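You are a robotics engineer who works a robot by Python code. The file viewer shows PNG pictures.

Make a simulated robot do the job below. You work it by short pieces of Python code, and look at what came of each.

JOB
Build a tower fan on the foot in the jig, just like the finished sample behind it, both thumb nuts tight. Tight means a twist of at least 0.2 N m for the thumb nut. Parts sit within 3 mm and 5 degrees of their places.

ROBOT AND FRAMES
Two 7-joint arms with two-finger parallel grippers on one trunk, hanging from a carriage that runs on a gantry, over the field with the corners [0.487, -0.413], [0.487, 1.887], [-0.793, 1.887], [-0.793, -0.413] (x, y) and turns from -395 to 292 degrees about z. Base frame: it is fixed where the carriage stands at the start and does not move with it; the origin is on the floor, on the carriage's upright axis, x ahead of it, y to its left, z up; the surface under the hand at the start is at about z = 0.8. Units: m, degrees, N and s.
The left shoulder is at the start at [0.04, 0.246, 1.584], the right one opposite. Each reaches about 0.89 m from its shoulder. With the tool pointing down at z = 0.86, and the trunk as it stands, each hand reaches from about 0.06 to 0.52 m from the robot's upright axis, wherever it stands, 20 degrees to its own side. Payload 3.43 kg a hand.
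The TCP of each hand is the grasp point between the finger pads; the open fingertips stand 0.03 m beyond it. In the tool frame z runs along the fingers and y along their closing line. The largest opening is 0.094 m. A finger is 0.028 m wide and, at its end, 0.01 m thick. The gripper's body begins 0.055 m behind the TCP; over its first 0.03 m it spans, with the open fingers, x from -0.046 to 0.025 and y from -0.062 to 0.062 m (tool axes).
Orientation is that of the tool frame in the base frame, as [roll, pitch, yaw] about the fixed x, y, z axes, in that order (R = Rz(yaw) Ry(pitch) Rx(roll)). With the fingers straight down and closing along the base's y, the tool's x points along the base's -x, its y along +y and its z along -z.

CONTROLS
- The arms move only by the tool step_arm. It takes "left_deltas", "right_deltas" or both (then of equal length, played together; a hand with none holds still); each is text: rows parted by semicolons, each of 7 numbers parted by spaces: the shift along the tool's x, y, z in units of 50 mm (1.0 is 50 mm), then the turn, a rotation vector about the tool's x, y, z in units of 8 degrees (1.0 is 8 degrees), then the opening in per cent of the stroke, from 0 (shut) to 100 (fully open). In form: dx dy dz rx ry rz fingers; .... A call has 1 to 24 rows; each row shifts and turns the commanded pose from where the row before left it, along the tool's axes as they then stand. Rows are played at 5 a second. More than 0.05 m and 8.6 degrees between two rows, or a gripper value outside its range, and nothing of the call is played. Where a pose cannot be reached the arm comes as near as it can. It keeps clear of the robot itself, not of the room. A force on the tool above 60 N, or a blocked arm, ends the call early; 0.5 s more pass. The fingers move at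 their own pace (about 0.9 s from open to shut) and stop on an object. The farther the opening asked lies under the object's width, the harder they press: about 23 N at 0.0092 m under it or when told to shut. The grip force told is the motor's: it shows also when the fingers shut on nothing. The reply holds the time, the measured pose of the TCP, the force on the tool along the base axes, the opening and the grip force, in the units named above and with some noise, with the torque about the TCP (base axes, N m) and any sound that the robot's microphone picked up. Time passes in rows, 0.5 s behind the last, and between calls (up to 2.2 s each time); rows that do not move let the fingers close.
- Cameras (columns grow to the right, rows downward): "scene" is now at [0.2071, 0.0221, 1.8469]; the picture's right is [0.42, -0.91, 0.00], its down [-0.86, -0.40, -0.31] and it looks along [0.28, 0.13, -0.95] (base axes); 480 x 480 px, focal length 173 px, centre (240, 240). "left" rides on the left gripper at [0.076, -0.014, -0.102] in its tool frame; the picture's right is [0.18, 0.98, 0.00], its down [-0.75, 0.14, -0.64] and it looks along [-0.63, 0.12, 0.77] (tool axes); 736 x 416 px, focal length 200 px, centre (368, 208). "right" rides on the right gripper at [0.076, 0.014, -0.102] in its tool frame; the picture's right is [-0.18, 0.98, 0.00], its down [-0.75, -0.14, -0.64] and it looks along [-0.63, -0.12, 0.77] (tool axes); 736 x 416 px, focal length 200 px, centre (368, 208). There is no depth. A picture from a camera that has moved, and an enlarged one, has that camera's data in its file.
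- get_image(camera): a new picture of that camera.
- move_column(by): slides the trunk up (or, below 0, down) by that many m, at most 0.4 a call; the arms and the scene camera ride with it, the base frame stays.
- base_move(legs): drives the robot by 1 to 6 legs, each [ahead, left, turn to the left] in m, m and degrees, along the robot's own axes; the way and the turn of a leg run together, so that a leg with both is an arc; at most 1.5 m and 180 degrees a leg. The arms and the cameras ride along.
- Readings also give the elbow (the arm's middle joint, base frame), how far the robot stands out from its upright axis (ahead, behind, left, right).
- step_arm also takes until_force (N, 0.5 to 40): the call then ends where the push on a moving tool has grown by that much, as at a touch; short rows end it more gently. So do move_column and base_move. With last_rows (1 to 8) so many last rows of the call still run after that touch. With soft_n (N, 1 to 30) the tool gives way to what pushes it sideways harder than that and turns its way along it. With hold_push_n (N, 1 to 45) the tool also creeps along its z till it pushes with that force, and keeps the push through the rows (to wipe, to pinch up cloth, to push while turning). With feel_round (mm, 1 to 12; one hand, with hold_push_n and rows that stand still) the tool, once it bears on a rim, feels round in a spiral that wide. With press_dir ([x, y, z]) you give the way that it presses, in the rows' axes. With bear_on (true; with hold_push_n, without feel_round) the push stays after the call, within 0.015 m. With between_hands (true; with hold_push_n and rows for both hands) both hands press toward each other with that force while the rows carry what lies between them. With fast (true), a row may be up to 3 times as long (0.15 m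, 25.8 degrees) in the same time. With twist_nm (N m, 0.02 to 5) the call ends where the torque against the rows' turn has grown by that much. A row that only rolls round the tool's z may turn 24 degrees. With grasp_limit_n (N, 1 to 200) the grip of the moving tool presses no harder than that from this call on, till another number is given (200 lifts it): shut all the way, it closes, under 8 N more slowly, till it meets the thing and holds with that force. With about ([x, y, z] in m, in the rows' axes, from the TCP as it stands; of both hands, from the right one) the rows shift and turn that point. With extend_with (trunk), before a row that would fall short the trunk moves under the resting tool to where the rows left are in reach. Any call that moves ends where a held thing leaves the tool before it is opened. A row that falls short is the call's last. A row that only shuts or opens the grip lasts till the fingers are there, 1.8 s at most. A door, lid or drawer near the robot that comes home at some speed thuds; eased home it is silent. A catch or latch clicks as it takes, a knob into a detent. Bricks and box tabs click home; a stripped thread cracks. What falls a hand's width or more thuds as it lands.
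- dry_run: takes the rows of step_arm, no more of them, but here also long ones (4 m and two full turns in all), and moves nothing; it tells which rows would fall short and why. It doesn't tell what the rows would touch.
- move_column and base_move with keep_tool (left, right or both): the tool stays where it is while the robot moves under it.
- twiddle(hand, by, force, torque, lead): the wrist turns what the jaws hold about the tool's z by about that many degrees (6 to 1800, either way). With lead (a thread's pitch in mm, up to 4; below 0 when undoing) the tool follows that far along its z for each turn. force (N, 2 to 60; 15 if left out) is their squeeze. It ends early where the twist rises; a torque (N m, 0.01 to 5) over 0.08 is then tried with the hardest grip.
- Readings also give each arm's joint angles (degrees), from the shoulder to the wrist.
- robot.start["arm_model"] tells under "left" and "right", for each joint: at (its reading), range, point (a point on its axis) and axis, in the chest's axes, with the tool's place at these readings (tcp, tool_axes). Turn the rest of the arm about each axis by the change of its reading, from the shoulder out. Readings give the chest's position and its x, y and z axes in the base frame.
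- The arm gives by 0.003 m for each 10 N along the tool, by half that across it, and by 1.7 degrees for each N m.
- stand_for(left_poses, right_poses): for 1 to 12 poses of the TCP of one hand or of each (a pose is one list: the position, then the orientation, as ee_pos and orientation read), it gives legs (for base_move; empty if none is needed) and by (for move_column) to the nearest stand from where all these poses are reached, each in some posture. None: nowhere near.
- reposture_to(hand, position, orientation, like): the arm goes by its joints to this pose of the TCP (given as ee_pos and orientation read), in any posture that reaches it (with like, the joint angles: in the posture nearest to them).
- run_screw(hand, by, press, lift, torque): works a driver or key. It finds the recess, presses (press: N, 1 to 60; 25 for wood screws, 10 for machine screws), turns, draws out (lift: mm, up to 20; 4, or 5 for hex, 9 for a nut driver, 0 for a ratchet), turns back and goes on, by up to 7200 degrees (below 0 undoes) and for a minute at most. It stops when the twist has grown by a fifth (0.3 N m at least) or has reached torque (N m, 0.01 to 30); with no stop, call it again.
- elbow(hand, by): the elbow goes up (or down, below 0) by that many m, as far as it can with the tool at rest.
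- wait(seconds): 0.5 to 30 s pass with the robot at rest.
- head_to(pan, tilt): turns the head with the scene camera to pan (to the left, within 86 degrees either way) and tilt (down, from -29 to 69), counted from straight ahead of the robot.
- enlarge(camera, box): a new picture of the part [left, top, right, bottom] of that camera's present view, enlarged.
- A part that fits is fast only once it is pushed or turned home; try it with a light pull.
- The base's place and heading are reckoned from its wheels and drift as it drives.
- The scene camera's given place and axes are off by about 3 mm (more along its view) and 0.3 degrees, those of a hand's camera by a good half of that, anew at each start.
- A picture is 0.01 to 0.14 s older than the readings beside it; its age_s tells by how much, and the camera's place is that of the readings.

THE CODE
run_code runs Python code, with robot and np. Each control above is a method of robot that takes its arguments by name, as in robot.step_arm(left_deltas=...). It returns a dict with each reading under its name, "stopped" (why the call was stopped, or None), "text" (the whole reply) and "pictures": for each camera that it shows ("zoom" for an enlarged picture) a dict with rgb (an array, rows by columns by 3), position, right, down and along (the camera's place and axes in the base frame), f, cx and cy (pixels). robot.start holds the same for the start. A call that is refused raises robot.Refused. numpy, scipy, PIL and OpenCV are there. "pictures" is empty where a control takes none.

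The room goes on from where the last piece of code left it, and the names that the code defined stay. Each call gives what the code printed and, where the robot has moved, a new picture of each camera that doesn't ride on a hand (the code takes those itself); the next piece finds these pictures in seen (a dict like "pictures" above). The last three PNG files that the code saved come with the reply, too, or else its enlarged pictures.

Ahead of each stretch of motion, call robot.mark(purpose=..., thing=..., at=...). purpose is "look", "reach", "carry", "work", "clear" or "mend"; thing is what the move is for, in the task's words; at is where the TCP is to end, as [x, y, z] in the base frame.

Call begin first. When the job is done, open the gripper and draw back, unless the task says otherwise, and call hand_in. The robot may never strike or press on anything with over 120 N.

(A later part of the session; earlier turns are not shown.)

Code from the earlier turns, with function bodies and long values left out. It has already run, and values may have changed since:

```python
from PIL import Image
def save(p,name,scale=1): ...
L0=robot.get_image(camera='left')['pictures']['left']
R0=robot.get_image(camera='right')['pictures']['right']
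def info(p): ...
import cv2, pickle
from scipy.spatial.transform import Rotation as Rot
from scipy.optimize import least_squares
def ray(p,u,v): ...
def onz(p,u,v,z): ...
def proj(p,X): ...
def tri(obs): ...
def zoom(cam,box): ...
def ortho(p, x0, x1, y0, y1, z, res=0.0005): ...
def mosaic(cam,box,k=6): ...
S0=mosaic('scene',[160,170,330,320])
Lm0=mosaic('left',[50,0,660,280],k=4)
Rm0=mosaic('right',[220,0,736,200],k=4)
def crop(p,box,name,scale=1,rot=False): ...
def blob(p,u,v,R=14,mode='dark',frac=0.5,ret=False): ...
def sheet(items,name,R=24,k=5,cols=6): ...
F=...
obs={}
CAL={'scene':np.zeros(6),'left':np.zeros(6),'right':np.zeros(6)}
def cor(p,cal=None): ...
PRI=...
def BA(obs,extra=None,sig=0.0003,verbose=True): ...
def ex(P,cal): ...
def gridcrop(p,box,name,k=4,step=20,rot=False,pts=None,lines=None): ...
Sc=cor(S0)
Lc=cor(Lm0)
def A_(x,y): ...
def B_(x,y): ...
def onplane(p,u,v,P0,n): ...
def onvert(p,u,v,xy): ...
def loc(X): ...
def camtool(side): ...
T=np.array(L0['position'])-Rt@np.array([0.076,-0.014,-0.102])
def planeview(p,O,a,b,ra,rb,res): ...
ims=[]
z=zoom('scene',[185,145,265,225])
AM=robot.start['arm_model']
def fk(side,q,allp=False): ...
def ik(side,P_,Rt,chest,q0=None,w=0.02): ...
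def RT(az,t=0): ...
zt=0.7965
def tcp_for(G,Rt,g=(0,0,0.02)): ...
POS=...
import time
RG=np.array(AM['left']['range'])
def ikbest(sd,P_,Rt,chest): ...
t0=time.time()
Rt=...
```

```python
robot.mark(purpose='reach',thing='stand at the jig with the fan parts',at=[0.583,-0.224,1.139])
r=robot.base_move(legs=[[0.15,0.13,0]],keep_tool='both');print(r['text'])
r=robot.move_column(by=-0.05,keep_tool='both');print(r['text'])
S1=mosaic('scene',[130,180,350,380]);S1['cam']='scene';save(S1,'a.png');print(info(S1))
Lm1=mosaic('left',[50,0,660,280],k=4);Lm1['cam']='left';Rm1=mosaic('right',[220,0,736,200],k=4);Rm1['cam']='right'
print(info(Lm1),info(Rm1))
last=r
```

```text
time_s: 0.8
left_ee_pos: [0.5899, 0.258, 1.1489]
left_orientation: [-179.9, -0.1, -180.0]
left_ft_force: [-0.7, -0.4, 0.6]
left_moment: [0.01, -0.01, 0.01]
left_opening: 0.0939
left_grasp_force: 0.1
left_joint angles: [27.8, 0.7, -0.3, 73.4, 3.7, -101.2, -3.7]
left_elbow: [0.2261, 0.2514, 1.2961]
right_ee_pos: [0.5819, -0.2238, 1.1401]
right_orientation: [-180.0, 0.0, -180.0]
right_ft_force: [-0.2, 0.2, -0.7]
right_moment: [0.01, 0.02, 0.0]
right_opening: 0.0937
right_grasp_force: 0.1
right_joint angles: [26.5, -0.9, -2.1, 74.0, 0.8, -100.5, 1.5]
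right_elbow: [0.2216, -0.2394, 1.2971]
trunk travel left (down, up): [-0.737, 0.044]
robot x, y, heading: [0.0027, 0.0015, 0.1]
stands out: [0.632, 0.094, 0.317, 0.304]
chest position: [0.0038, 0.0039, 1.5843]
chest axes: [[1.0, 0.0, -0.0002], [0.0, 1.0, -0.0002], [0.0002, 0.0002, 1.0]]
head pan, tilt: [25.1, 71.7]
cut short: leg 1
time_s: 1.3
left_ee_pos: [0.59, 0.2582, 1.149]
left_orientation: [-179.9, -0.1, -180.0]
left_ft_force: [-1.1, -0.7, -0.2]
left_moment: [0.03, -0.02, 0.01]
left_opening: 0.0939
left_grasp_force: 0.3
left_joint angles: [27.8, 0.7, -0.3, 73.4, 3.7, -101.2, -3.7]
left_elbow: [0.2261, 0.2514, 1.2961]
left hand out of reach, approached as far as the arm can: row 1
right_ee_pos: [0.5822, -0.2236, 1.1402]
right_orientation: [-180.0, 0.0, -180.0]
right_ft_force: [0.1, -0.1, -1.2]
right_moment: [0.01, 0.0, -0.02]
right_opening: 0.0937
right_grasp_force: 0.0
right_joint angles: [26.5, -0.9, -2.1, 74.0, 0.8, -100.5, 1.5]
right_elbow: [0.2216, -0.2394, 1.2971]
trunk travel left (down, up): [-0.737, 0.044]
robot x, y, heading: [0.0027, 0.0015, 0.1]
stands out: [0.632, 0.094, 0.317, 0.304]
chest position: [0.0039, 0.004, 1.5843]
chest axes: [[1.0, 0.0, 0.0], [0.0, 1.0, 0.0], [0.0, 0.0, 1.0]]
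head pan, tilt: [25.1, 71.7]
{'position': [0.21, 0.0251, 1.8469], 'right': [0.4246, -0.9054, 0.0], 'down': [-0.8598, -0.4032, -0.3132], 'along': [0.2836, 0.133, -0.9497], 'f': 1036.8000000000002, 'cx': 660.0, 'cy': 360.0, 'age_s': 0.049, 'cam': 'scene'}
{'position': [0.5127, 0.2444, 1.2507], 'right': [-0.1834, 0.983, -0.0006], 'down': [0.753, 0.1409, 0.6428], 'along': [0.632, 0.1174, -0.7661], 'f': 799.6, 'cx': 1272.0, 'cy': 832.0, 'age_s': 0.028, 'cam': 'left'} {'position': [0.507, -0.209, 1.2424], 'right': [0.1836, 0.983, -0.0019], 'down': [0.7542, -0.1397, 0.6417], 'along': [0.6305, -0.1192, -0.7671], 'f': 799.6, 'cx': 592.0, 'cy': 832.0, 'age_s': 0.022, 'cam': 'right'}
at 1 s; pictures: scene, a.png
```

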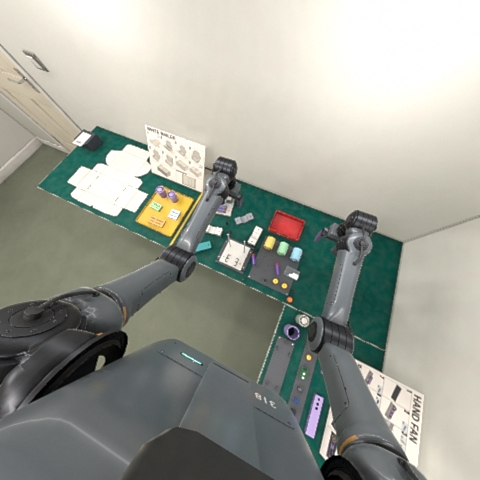

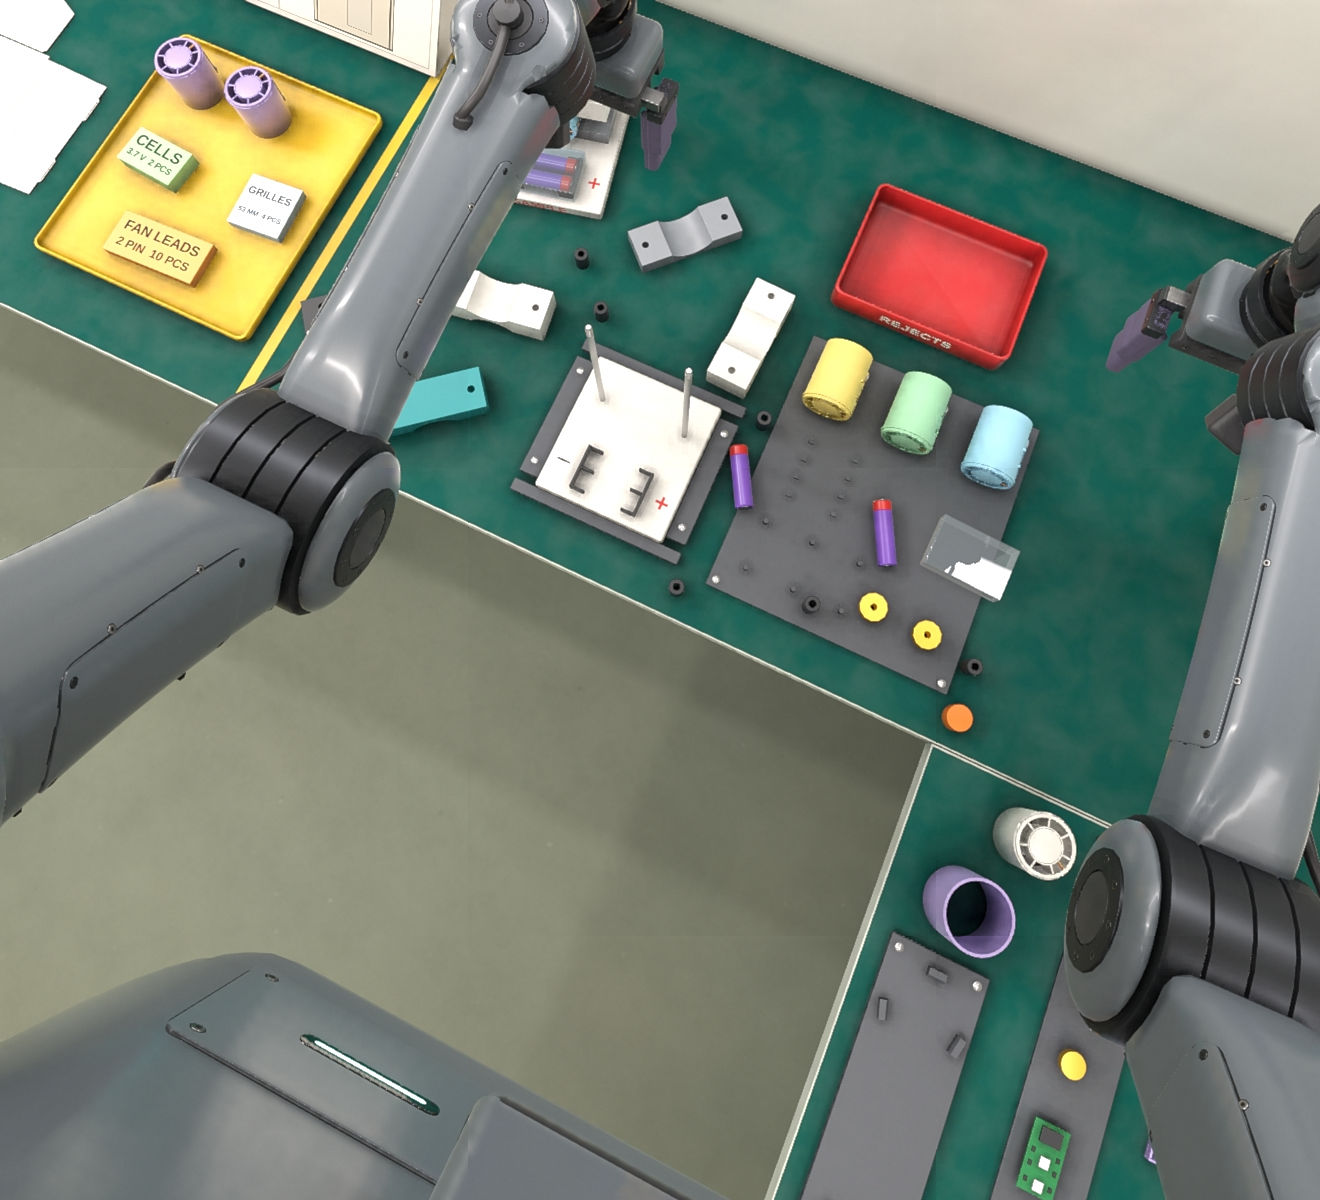

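```python
robot.mark(purpose='reach',thing='stand at the jig with the fan parts',at=[0.73,-0.095,1.085])
r=robot.base_move(legs=[[0.147,0.127,0]]);print(r['text'])
Lm2=mosaic('left',[250,0,560,260],k=4);Lm2['cam']='left'
save(Lm2,'b.png');print(info(Lm2))
last=r
```

```text
time_s: 3.2
left_ee_pos: [0.7336, 0.3876, 1.1489]
left_orientation: [-179.9, -0.1, -180.0]
left_ft_force: [-0.7, -0.4, 0.2]
left_moment: [-0.03, 0.0, 0.04]
left_opening: 0.0939
left_grasp_force: 0.0
left_joint angles: [27.8, 0.7, -0.3, 73.4, 3.7, -101.2, -3.7]
left_elbow: [0.3745, 0.3827, 1.2959]
right_ee_pos: [0.7289, -0.0949, 1.1402]
right_orientation: [-180.0, 0.0, -180.0]
right_ft_force: [-1.2, -0.3, 0.0]
right_moment: [0.01, 0.01, 0.01]
right_opening: 0.0937
right_grasp_force: 0.0
right_joint angles: [26.5, -0.9, -2.1, 74.0, 0.8, -100.5, 1.5]
right_elbow: [0.3676, -0.1064, 1.2973]
trunk travel left (down, up): [-0.738, 0.043]
robot x, y, heading: [0.1505, 0.1298, -0.0]
stands out: [0.632, 0.094, 0.317, 0.304]
chest position: [0.1484, 0.1311, 1.5847]
chest axes: [[1.0, 0.0002, 0.0001], [-0.0002, 1.0, 0.0001], [-0.0001, -0.0001, 1.0]]
head pan, tilt: [25.1, 71.7]
{'position': [0.6583, 0.3741, 1.2514], 'right': [-0.1816, 0.9834, 0.0001], 'down': [0.7541, 0.1392, 0.6418], 'along': [0.6311, 0.1167, -0.7669], 'f': 799.6, 'cx': 472.0, 'cy': 832.0, 'age_s': 0.022, 'cam': 'left'}
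at 3 s; pictures: scene, b.png
```

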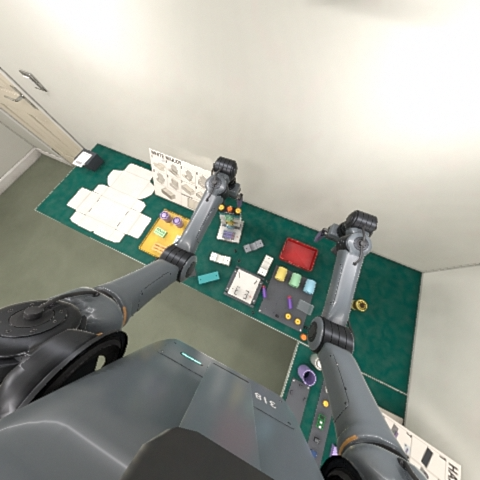

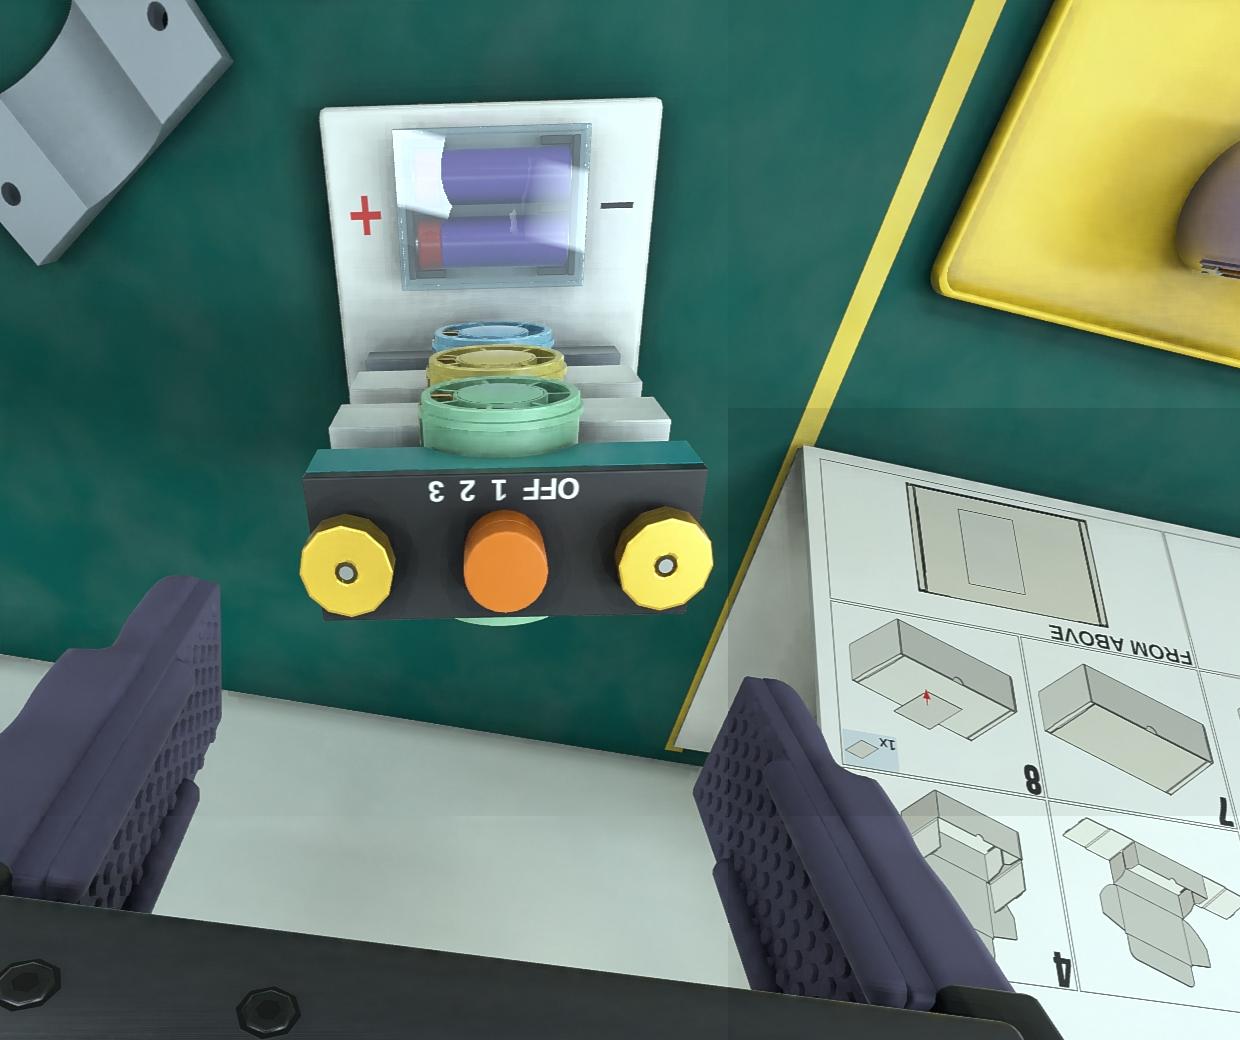

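```python
S2=mosaic('scene',[160,185,330,350]);S2['cam']='scene'
Rm2=mosaic('right',[400,0,736,210],k=4);Rm2['cam']='right'
save(S2,'a.png');save(Rm2,'b.png')
z=zoom('scene',[200,185,280,265]);save(z,'c.png',2)
print(info(S2),info(Rm2))
robot.mark(purpose='reach',thing='stand at the jig with the fan parts',at=[0.73,-0.095,1.09])
r=robot.move_column(by=-0.05);print(r['text']);last=r
```

```text
{'position': [0.3559, 0.1537, 1.8469], 'right': [0.4247, -0.9053, 0.0], 'down': [-0.8598, -0.4033, -0.3133], 'along': [0.2836, 0.1331, -0.9496], 'f': 1036.8000000000002, 'cx': 480.0, 'cy': 330.0, 'age_s': 0.043, 'cam': 'scene'} {'position': [0.6526, -0.08, 1.2435], 'right': [0.1844, 0.9829, 0.0003], 'down': [0.7536, -0.1415, 0.6419], 'along': [0.6309, -0.1181, -0.7668], 'f': 799.6, 'cx': -128.0, 'cy': 832.0, 'age_s': 0.05, 'cam': 'right'}
time_s: 4.4
left_ee_pos: [0.7357, 0.387, 1.0994]
left_orientation: [-179.9, -0.1, -180.0]
left_ft_force: [-0.3, -0.8, 0.6]
left_moment: [0.02, -0.01, -0.01]
left_opening: 0.0939
left_grasp_force: 0.1
left_joint angles: [27.7, 0.7, -0.5, 73.2, 4.6, -100.9, -4.4]
left_elbow: [0.3774, 0.3808, 1.2548]
right_ee_pos: [0.7283, -0.0954, 1.0912]
right_orientation: [-180.0, 0.0, -180.0]
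right_ft_force: [0.4, 0.0, 0.0]
right_moment: [0.03, -0.01, 0.0]
right_opening: 0.0937
right_grasp_force: 0.0
right_joint angles: [26.4, -0.9, -2.0, 73.7, 0.4, -100.1, 1.8]
right_elbow: [0.3673, -0.1105, 1.2457]
trunk travel left (down, up): [-0.688, 0.093]
robot x, y, heading: [0.1509, 0.1302, -0.0]
stands out: [0.632, 0.094, 0.317, 0.304]
chest position: [0.1485, 0.1321, 1.5366]
chest axes: [[1.0, 0.0001, 0.0], [-0.0001, 1.0, 0.0], [0.0, 0.0, 1.0]]
head pan, tilt: [25.1, 71.7]
at 4 s; pictures: scene, a.png, b.png, c.png
```

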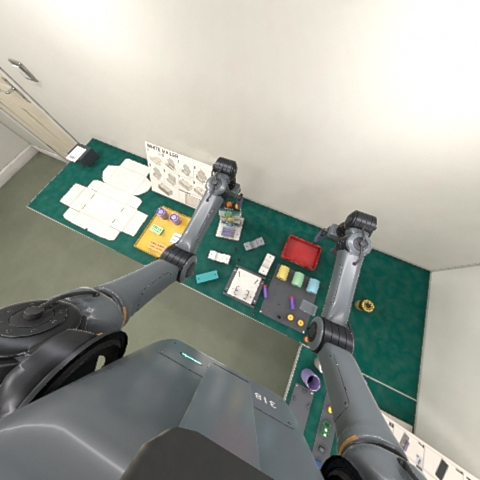

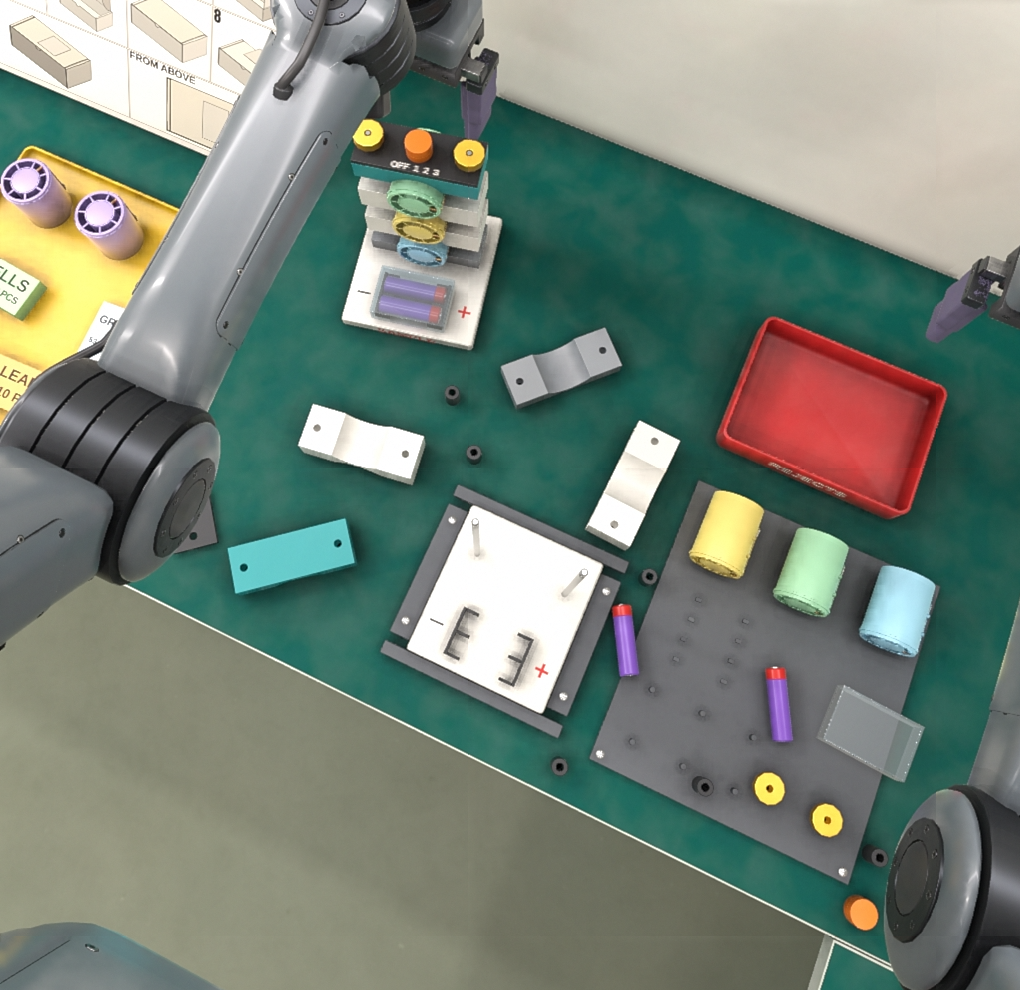

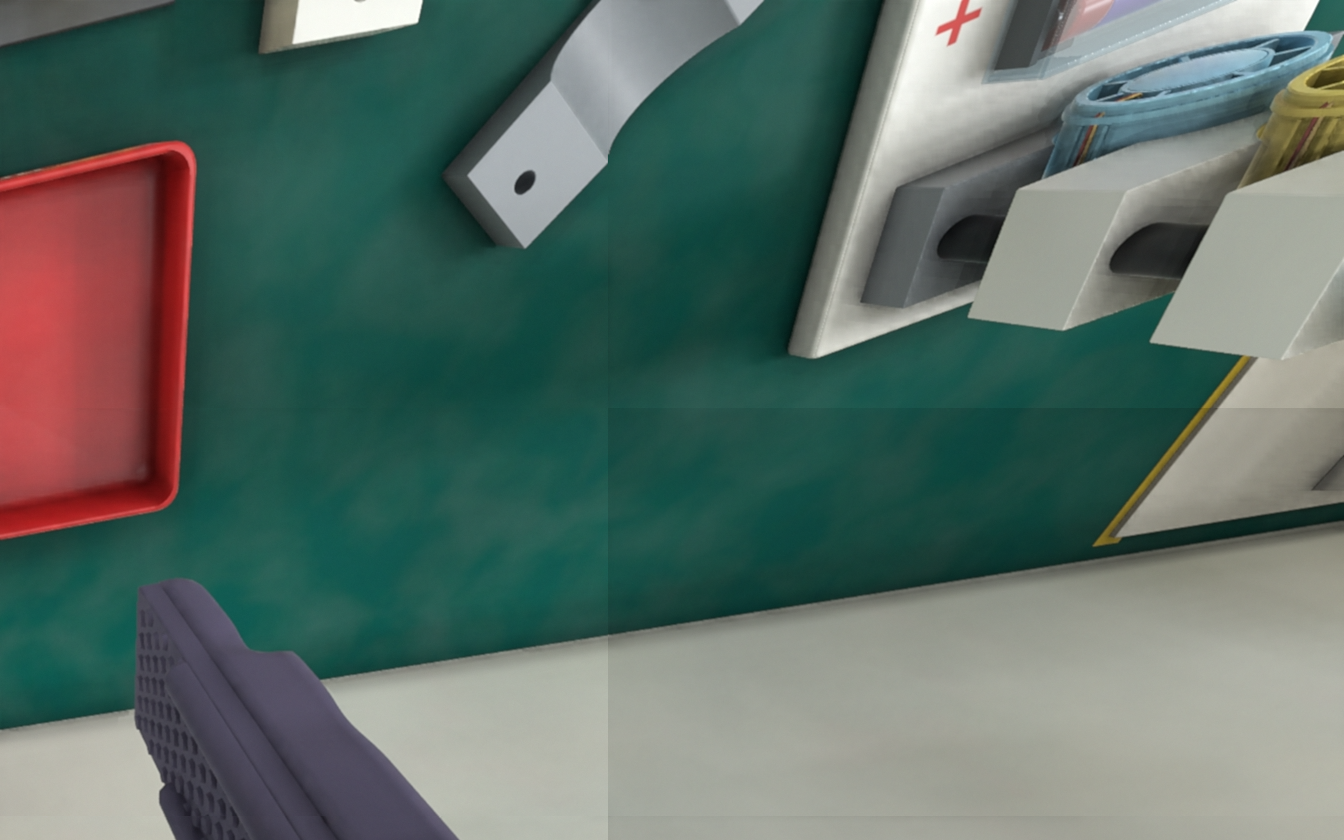

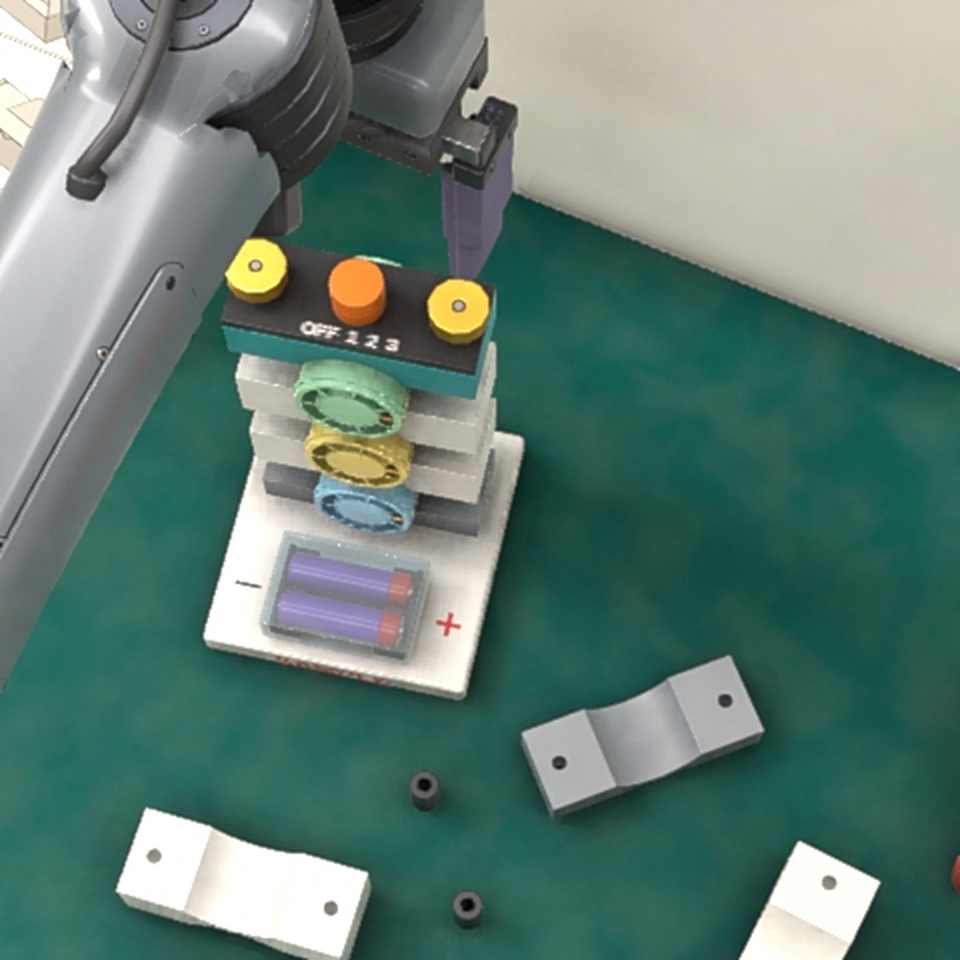

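```python
S3=mosaic('scene',[160,185,330,350]);S3['cam']='scene';print(info(S3))
Lm3=mosaic('left',[200,0,560,280],k=4);Lm3['cam']='left';print(info(Lm3))
Rm3=mosaic('right',[400,0,736,210],k=4);Rm3['cam']='right';print(info(Rm3))
for p in (S0,Lm0,Rm0,L0,R0): p['ep']=0
CAL['odo']=np.zeros(6);PRI['odo']=np.r_[.004,.004,1e-5,1e-5,1e-5,np.radians(.3)]
def cor(p,cal=None):
    cal=cal or CAL;th=cal[p['cam']]
    Rm=np.stack([p['right'],p['down'],p['along']],1).astype(float)
    U,_,Vt=np.linalg.svd(Rm);Rm=U@Vt
    R2=Rm@Rot.from_rotvec(th[3:]).as_matrix();pos=np.array(p['position'])+Rm@th[:3]
    if p.get('ep',1)==0:
        Ro=Rot.from_rotvec(cal['odo'][3:]).as_matrix();pos=Ro@pos+cal['odo'][:3];R2=Ro@R2
    q=dict(p);q['position']=pos;q['right'],q['down'],q['along']=R2.T
    return q
def BA(obs,extra=None,sig=0.0002,verbose=True,show=None):
    names=list(obs);cams=list(CAL);nc=6*len(cams)
    pics={};
    for n in names:
        for p,u,v in obs[n]: pics[id(p)]=p
    X0=[tri([(cor(p),u,v) for p,u,v in obs[n]])[0] if len(obs[n])>1 else onz(cor(obs[n][0][0]),obs[n][0][1],obs[n][0][2],0.82) for n in names]
    x0=np.r_[np.concatenate([CAL[c] for c in cams]),np.ravel(X0)]
    def unpack(x): return {c:x[6*i:6*i+6] for i,c in enumerate(cams)},{n:x[nc+3*i:nc+3+3*i] for i,n in enumerate(names)}
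    def f(x):
        cal,P=unpack(x);r=[cal[c]/PRI[c] for c in cams];cache={k:cor(p,cal) for k,p in pics.items()}
        for n in names:
            for p,u,v in obs[n]:
                o,d=ray(cache[id(p)],u,v);e=P[n]-o;e=e-d*(e@d);r.append(e/sig)
        if extra: r.append(np.array(extra(P,cal)).ravel())
        return np.concatenate(r)
    s=least_squares(f,x0,x_scale=0.001,loss='soft_l1',f_scale=2)
    cal,P=unpack(s.x);C=np.linalg.pinv(s.jac.T@s.jac);sd=np.sqrt(np.diag(C))
    if verbose:
        for i,c in enumerate(cams): print(c,np.round(cal[c][:3]*1000,2),np.round(np.degrees(cal[c][3:]),2),'sd',np.round(sd[6*i:6*i+3]*1000,2),np.round(np.degrees(sd[6*i+3:6*i+6]),2))
        for i,n in enumerate(names):
            if show is None or n in show: print(n,P[n],np.round(sd[nc+3*i:nc+3+3*i]*1000,1),tri([(cor(p,cal),u,v) for p,u,v in obs[n]])[1] if len(obs[n])>1 else '')
    return cal,P
MODE={n:F[n][3] for n in F}
it=[]
def addobs(n,p,q,R,mode=None):
    mode=mode or MODE[n];MODE[n]=mode
    u,v=blob(p,q[0],q[1],R,mode) if mode!='none' else q
    obs.setdefault(n,[]).append((p,u,v));it.append((n,p,u,v));return u,v
Q2=dict(g1=(519,381),g2=(602,350),wa1=(614,524),wa2=(654,441),wb1=(405,454),plus=(464,312),js=(452,520),sp1=(452,393),sp2=(474,453),sp3=(650,577))
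for n,q in Q2.items(): addobs(n,S2,q,6 if n.startswith('sp') else 9)
NEW=dict(wb2=(None,(317,428),'dark',9),t1=((290,445),(338,544),'dark',9),t2=(None,(244,567),'dark',9),pn2=(None,(193,536),'dark',9),sp4=((495,643),(560,767),'dark',6),sp5=((630,660),(705,787),'dark',6),sp6=((793,722),(879,858),'dark',6),
 n1=((692,663),(769,789),'dark',8),n2=((745,690),(827,821),'dark',8),fplus=((480,559),(542,671),'red',10),rodL=((406.5,383.3),(475,523),'bright',5),rodR=((507.2,426.5),(584,572),'bright',5),
 j2=((542,490),(606,591),'bright',8),j3=((500,583),(563,696),'bright',8),j4=((353,516),(405,621),'bright',8),p1=((534,635),(600,754),'bright',8),p2=((759,739),(843,872),'bright',8))
for n,(a,b,m,R) in NEW.items():
    if a: addobs(n,S0,a,R,m)
    addobs(n,S2,b,R,m)
addobs('wb2',Lm0,(996/.6,144/.6),20)
addobs('g1',Lm2,(157,16),24);addobs('g2',Lm2,(11,193),20);addobs('plus',Lm2,(366,215),28)
addobs('g2',Rm2,(525,182),24);addobs('plus',Rm2,(958,23),38)
addobs('srR',Lm2,(347,573),8,'none');addobs('srL',Lm2,(666,566),8,'none');addobs('srR',Lm0,B_(334,1399),8,'none');addobs('srR',S2,(469,153.2),5,'none');addobs('srL',S2,(367.7,133),5,'none')
sheet(it,'a.png',R=16,k=5,cols=9)
save(S3,'b.png');save(Lm3,'c.png',0.7)
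```

```text
{'position': [0.3563, 0.154, 1.7993], 'right': [0.4247, -0.9053, 0.0], 'down': [-0.8598, -0.4033, -0.3132], 'along': [0.2836, 0.133, -0.9497], 'f': 1036.8000000000002, 'cx': 480.0, 'cy': 330.0, 'age_s': 0.028, 'cam': 'scene'}
{'position': [0.6583, 0.3728, 1.2018], 'right': [-0.183, 0.9832, -0.0003], 'down': [0.7544, 0.1405, 0.6412], 'along': [0.6304, 0.1171, -0.7674], 'f': 799.6, 'cx': 672.0, 'cy': 832.0, 'age_s': 0.04, 'cam': 'left'}
{'position': [0.6526, -0.0806, 1.1927], 'right': [0.1841, 0.9829, 0.0004], 'down': [0.7533, -0.1413, 0.6424], 'along': [0.6314, -0.118, -0.7664], 'f': 799.6, 'cx': -128.0, 'cy': 832.0, 'age_s': 0.034, 'cam': 'right'}
at 4 s; pictures: a.png, b.png, c.png
```

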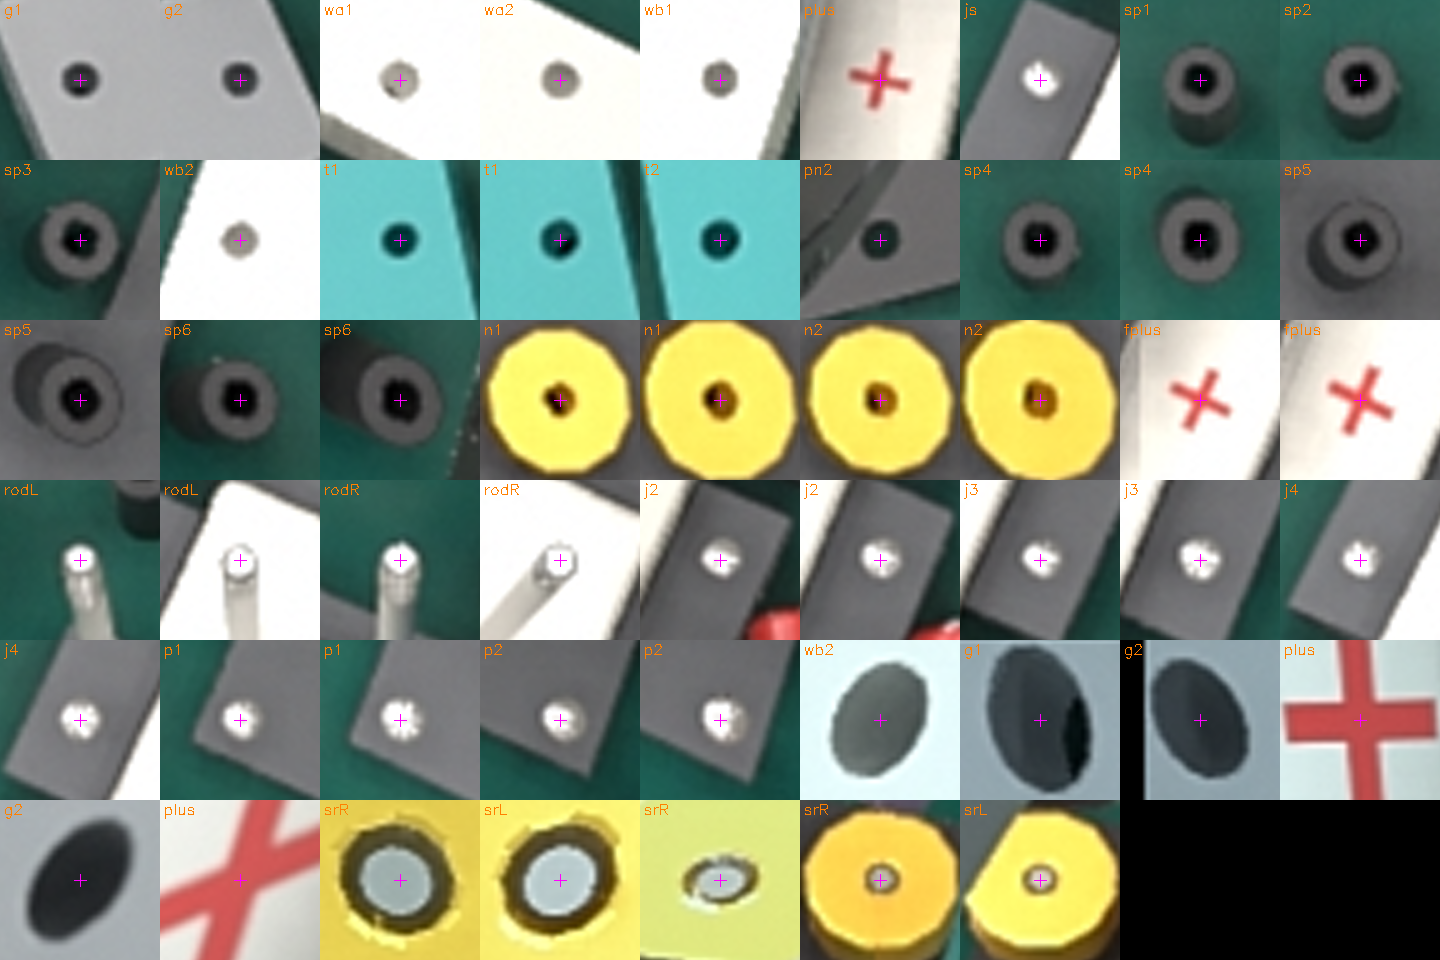

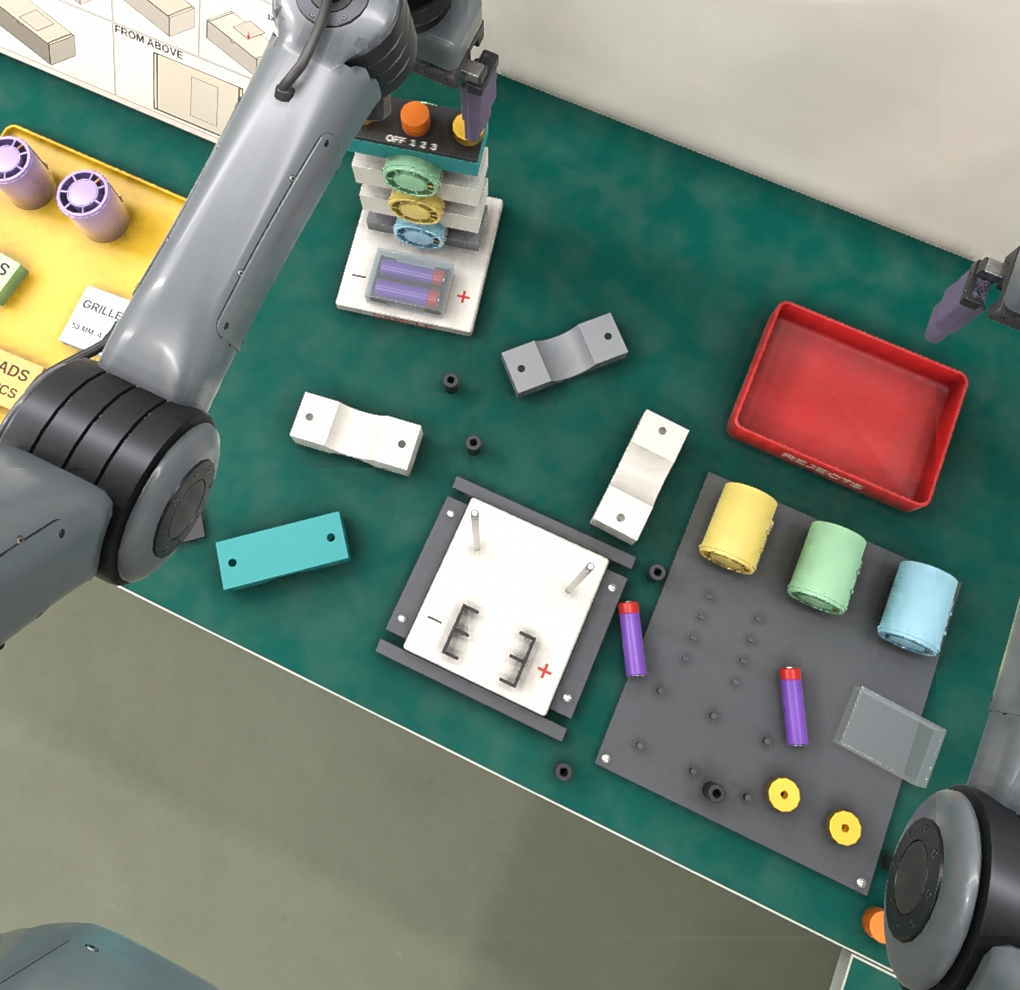

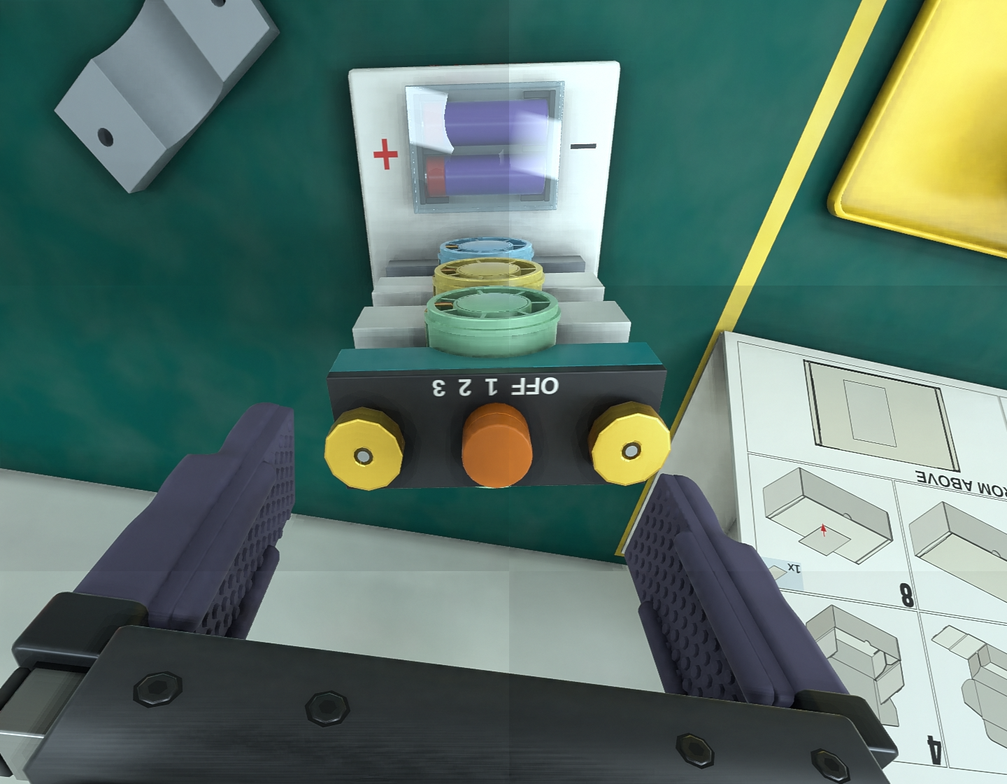

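```python
for n,d in (('rodL',(0.1,0.5)),('rodR',(0.1,0.2))):
    p,u,v=obs[n][1];obs[n][1]=(p,u+d[0],v+d[1])
def ex(P,cal):
    r=[]
    for grp in (('g1','g2'),('wa1','wa2','wb1','wb2'),('sp1','sp2','sp3','sp4','sp6'),('t1','t2'),('n1','n2'),('rodL','rodR','srL','srR'),('plus','fplus'),('js','j2','j3','j4'),('p1','p2')):
        r+=[(P[grp[0]][2]-P[k][2])/1e-4 for k in grp[1:]]
    r.append((P['pn2'][2]-P['g1'][2]+0.013)/1e-3)
    return r
cal,P=BA(obs,ex,verbose=False);CAL.update(cal)
it=[]
for n in 'g1 g2 wa1 wa2 wb1 wb2 plus js sp1 sp2 sp3 t1 t2 sp4 sp5 n1 n2 fplus j2 j3 j4 p1 p2'.split():
    addobs(n,S3,proj(cor(S3),P[n]),6 if n.startswith('sp') else 9)
addobs('g2',Lm3,proj(cor(Lm3),P['g2']),24);addobs('plus',Lm3,proj(cor(Lm3),P['plus']),32)
addobs('g2',Rm3,proj(cor(Rm3),P['g2']),28)
for n in ('srR','srL'): addobs(n,Lm3,proj(cor(Lm3),P[n]),13,'bright')
cal,P=BA(obs,ex);CAL.update(cal)
sheet(it[-5:],'a.png',R=20,k=5,cols=5)
ims=[]
FZ={}
for sd,boxes in (('left',([240,125,362,194],[385,155,507,224])),('right',([230,155,352,224],[385,125,507,194]))):
    row=[]
    for j,b in enumerate(boxes):
        z=zoom(sd,b);z['cam']=sd;FZ[sd,j]=z;row.append(z['rgb'])
    ims.append(np.hstack(row))
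Image.fromarray(np.vstack(ims)).save('b.png')
```

```text
scene [-2.78 -6.13 12.15] [ 0.34 -0.03  0.54] sd [1.62 1.52 2.58] [0.05 0.07 0.12]
left [-0.43  0.8   0.24] [-0.03 -0.   -0.21] sd [1.4  1.35 1.34] [0.07 0.09 0.1 ]
right [-1.81 -0.92 -1.23] [0.04 0.24 0.05] sd [1.6  1.38 1.39] [0.11 0.1  0.11]
odo [0.1  0.15 0.  ] [ 0.   -0.    0.01] sd [0.59 0.58 0.01] [0.   0.   0.02]
g1 [0.6397 0.2466 0.8199] [1.3 1.3 2. ] [0.17, 0.26, 0.16, 0.18, 0.65, 0.24]
g2 [0.7055 0.1824 0.8199] [1.4 1.3 2. ] [0.23, 0.16, 0.4, 0.16, 0.91, 1.29, 0.27, 0.91, 0.42]
wa1 [0.5436 0.1047 0.8334] [1.3 1.3 2. ] [0.22, 0.2, 0.21, 0.08, 0.08]
wa2 [0.6354 0.0996 0.8334] [1.3 1.3 2. ] [0.08, 0.08, 0.03, 0.04, 0.13]
wb1 [0.5216 0.3173 0.8334] [1.4 1.4 2. ] [0.04, 0.04, 0.09, 0.04]
plus [0.6849 0.3298 0.817 ] [1.4 1.4 2. ] [0.39, 0.41, 0.52, 0.22, 1.14, 1.37, 0.36, 0.78]
js [0.4849 0.2505 0.8092] [1.4 1.4 2.1] [0.09, 0.24, 0.08, 0.28]
sp1 [0.5993 0.3033 0.8254] [1.3 1.4 2. ] [0.14, 0.0, 0.19, 0.16, 0.13]
sp2 [0.5525 0.2576 0.8254] [1.3 1.3 2. ] [0.05, 0.06, 0.2, 0.08, 0.08]
sp3 [0.5135 0.055  0.8254] [1.4 1.4 2. ] [0.31, 0.23, 0.24, 0.11, 0.14]
wb2 [0.5088 0.4083 0.8334] [1.4 1.6 2. ] [0.1, 0.16, 0.06]
t1 [0.4173 0.3396 0.8247] [1.5 1.5 2.4] [0.01, 0.09, 0.09]
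t2 [0.3595 0.4112 0.8247] [1.6 1.7 2.4] [0.05, 0.05]
pn2 [0.3654 0.4755 0.8069] [1.7 1.8 2.2] 
sp4 [0.3236 0.0668 0.8254] [1.6 1.5 2. ] [0.03, 0.04, 0.05]
sp5 [ 0.3623 -0.0571  0.8313] [1.6 1.6 2.3] [0.1, 0.06, 0.04]
sp6 [ 0.373  -0.2175  0.8254] [1.8 2.  2. ] [0.04, 0.04]
n1 [ 0.3855 -0.1123  0.821 ] [1.6 1.7 2.2] [0.05, 0.08, 0.08]
n2 [ 0.3825 -0.1678  0.821 ] [1.7 1.9 2.2] [0.13, 0.03, 0.1]
fplus [0.3925 0.1143 0.817 ] [1.5 1.4 2. ] [0.01, 0.02, 0.01]
rodL [0.4661 0.2146 1.0256] [1.4 1.3 1.6] [0.13, 0.13]
rodR [0.466  0.1225 1.0256] [1.4 1.4 1.6] [0.12, 0.12]
j2 [0.485  0.0866 0.8092] [1.4 1.4 2.1] [0.04, 0.14, 0.17]
j3 [0.3802 0.0864 0.8092] [1.5 1.5 2.1] [0.28, 0.16, 0.15]
j4 [0.3802 0.2506 0.8092] [1.5 1.4 2.1] [0.08, 0.2, 0.28]
p1 [0.3481 0.0359 0.8065] [1.6 1.5 2.2] [0.0, 0.08, 0.08]
p2 [ 0.348  -0.1976  0.8065] [1.8 1.9 2.2] [0.03, 0.06, 0.04]
srR [0.7555 0.3536 1.0256] [1.4 1.4 1.6] [0.93, 0.09, 0.29, 0.87]
srL [0.7362 0.4437 1.0256] [1.5 1.6 1.6] [0.53, 0.64, 0.28]
at 4 s; pictures: a.png, b.png
```

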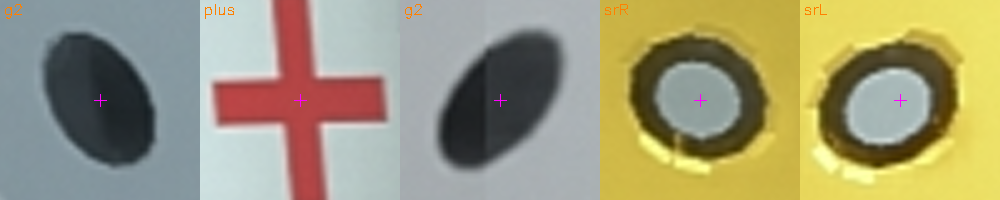

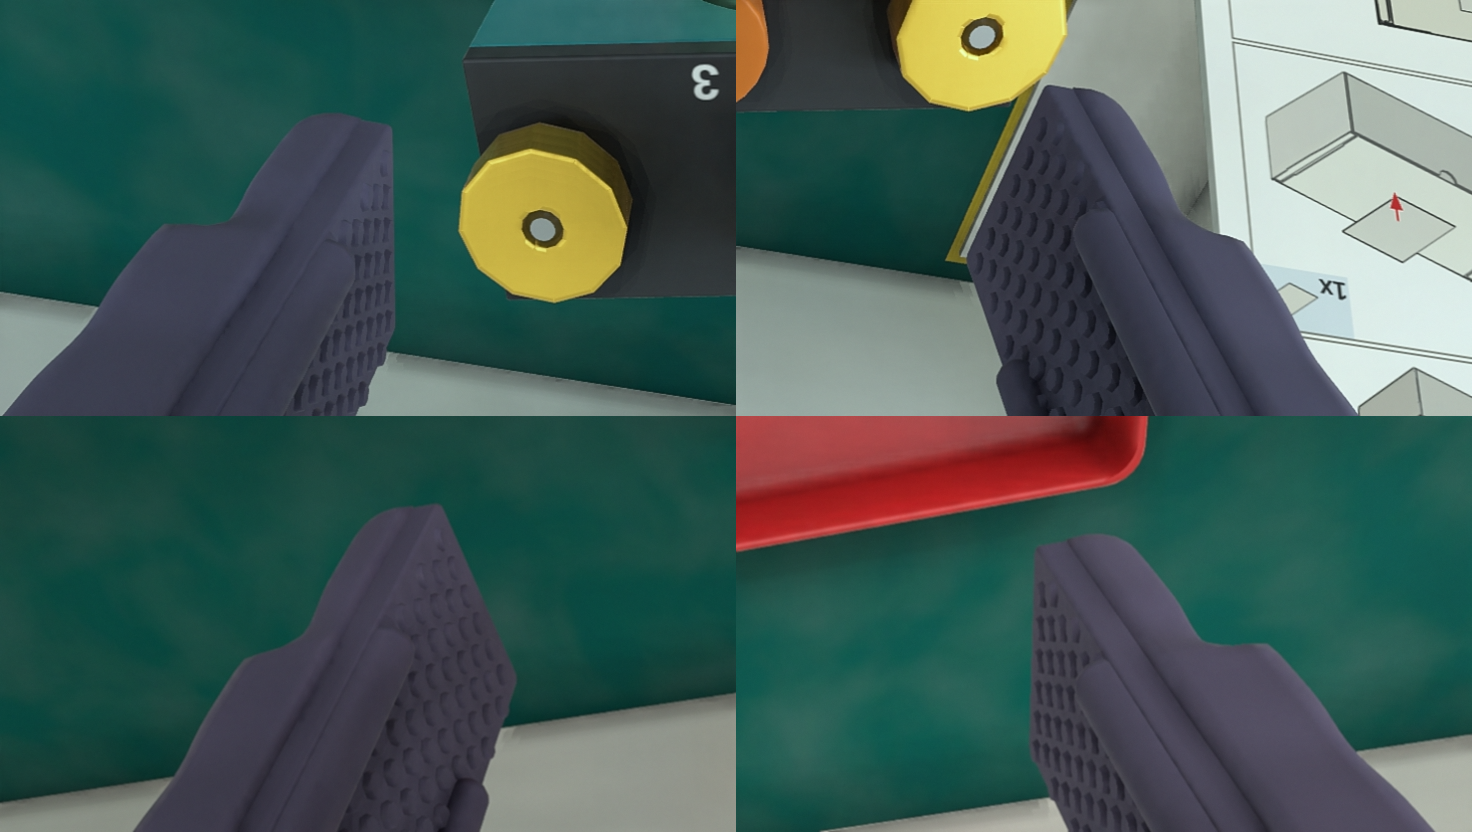

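```python
Lm1['ep']=0;Rm1['ep']=0;S1['ep']=0
for a,b in ((Lm0,Lm1),(Rm0,Rm1)):
    for n in ('g1','g2','wa1','wa2','plus'):
        u,v=[(u,v) for p,u,v in obs[n] if p is a][0]
        u2,v2=blob(b,u,v,22,MODE[n])
        pa=proj(cor(a),P[n]);pb=proj(cor(b),P[n])
        print(n,'seen shift',np.round([u2-u,v2-v],2),'predicted',np.round(pb-pa,2))
for i in range(2):
    g=robot.get_image(camera='left');print(info(g['pictures']['left']),list(g.keys()))
print(last['left_orientation'],last['left_ee_pos'],last['left_joint angles'])
for sd in ('left','right'):
    p_,R_=fk(sd,last[sd+'_joint angles']);print(p_+last['chest position'],last[sd+'_ee_pos'],Rot.from_matrix(R_).as_euler('xyz',degrees=True))
```

```text
g1 seen shift [-0.22  1.35] predicted [-0.31 -0.27]
g2 seen shift [-0.2   1.13] predicted [-0.31 -0.35]
wa1 seen shift [-0.21  2.05] predicted [-0.61 -0.48]
wa2 seen shift [-0.1   1.54] predicted [-0.43 -0.35]
plus seen shift [-0.44  0.98] predicted [-0.27 -0.23]
g1 seen shift [-1.85  1.1 ] predicted [-2.04  1.01]
g2 seen shift [-1.34  0.58] predicted [-1.56  0.7 ]
wa1 seen shift [-1.84  1.45] predicted [-2.08  1.52]
wa2 seen shift [-1.39  1.02] predicted [-1.62  0.94]
plus seen shift [-1.9   0.89] predicted [-2.09  0.86]
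{'position': [0.6583, 0.3728, 1.2018], 'right': [-0.183, 0.9832, -0.0003], 'down': [0.7544, 0.1405, 0.6412], 'along': [0.6304, 0.1171, -0.7674], 'f': 199.9, 'cx': 368.0, 'cy': 208.0, 'age_s': 0.04} ['stopped', 'text', 'taken', 'pictures']
{'position': [0.6583, 0.3728, 1.2018], 'right': [-0.183, 0.9832, -0.0003], 'down': [0.7544, 0.1405, 0.6412], 'along': [0.6304, 0.1171, -0.7674], 'f': 199.9, 'cx': 368.0, 'cy': 208.0, 'age_s': 0.04} ['stopped', 'text', 'taken', 'pictures']
[-179.9, -0.1, -180.0] [0.7357, 0.387, 1.0994] [27.7, 0.7, -0.5, 73.2, 4.6, -100.9, -4.4]
[0.7341 0.3871 1.0989] [0.7357, 0.387, 1.0994] [-179.9849    0.0369 -179.9934]
[ 0.728  -0.0945  1.0896] [0.7283, -0.0954, 1.0912] [-179.9807    0.0016  179.9943]
at 4 s; pictures: none, as the robot has not moved
```

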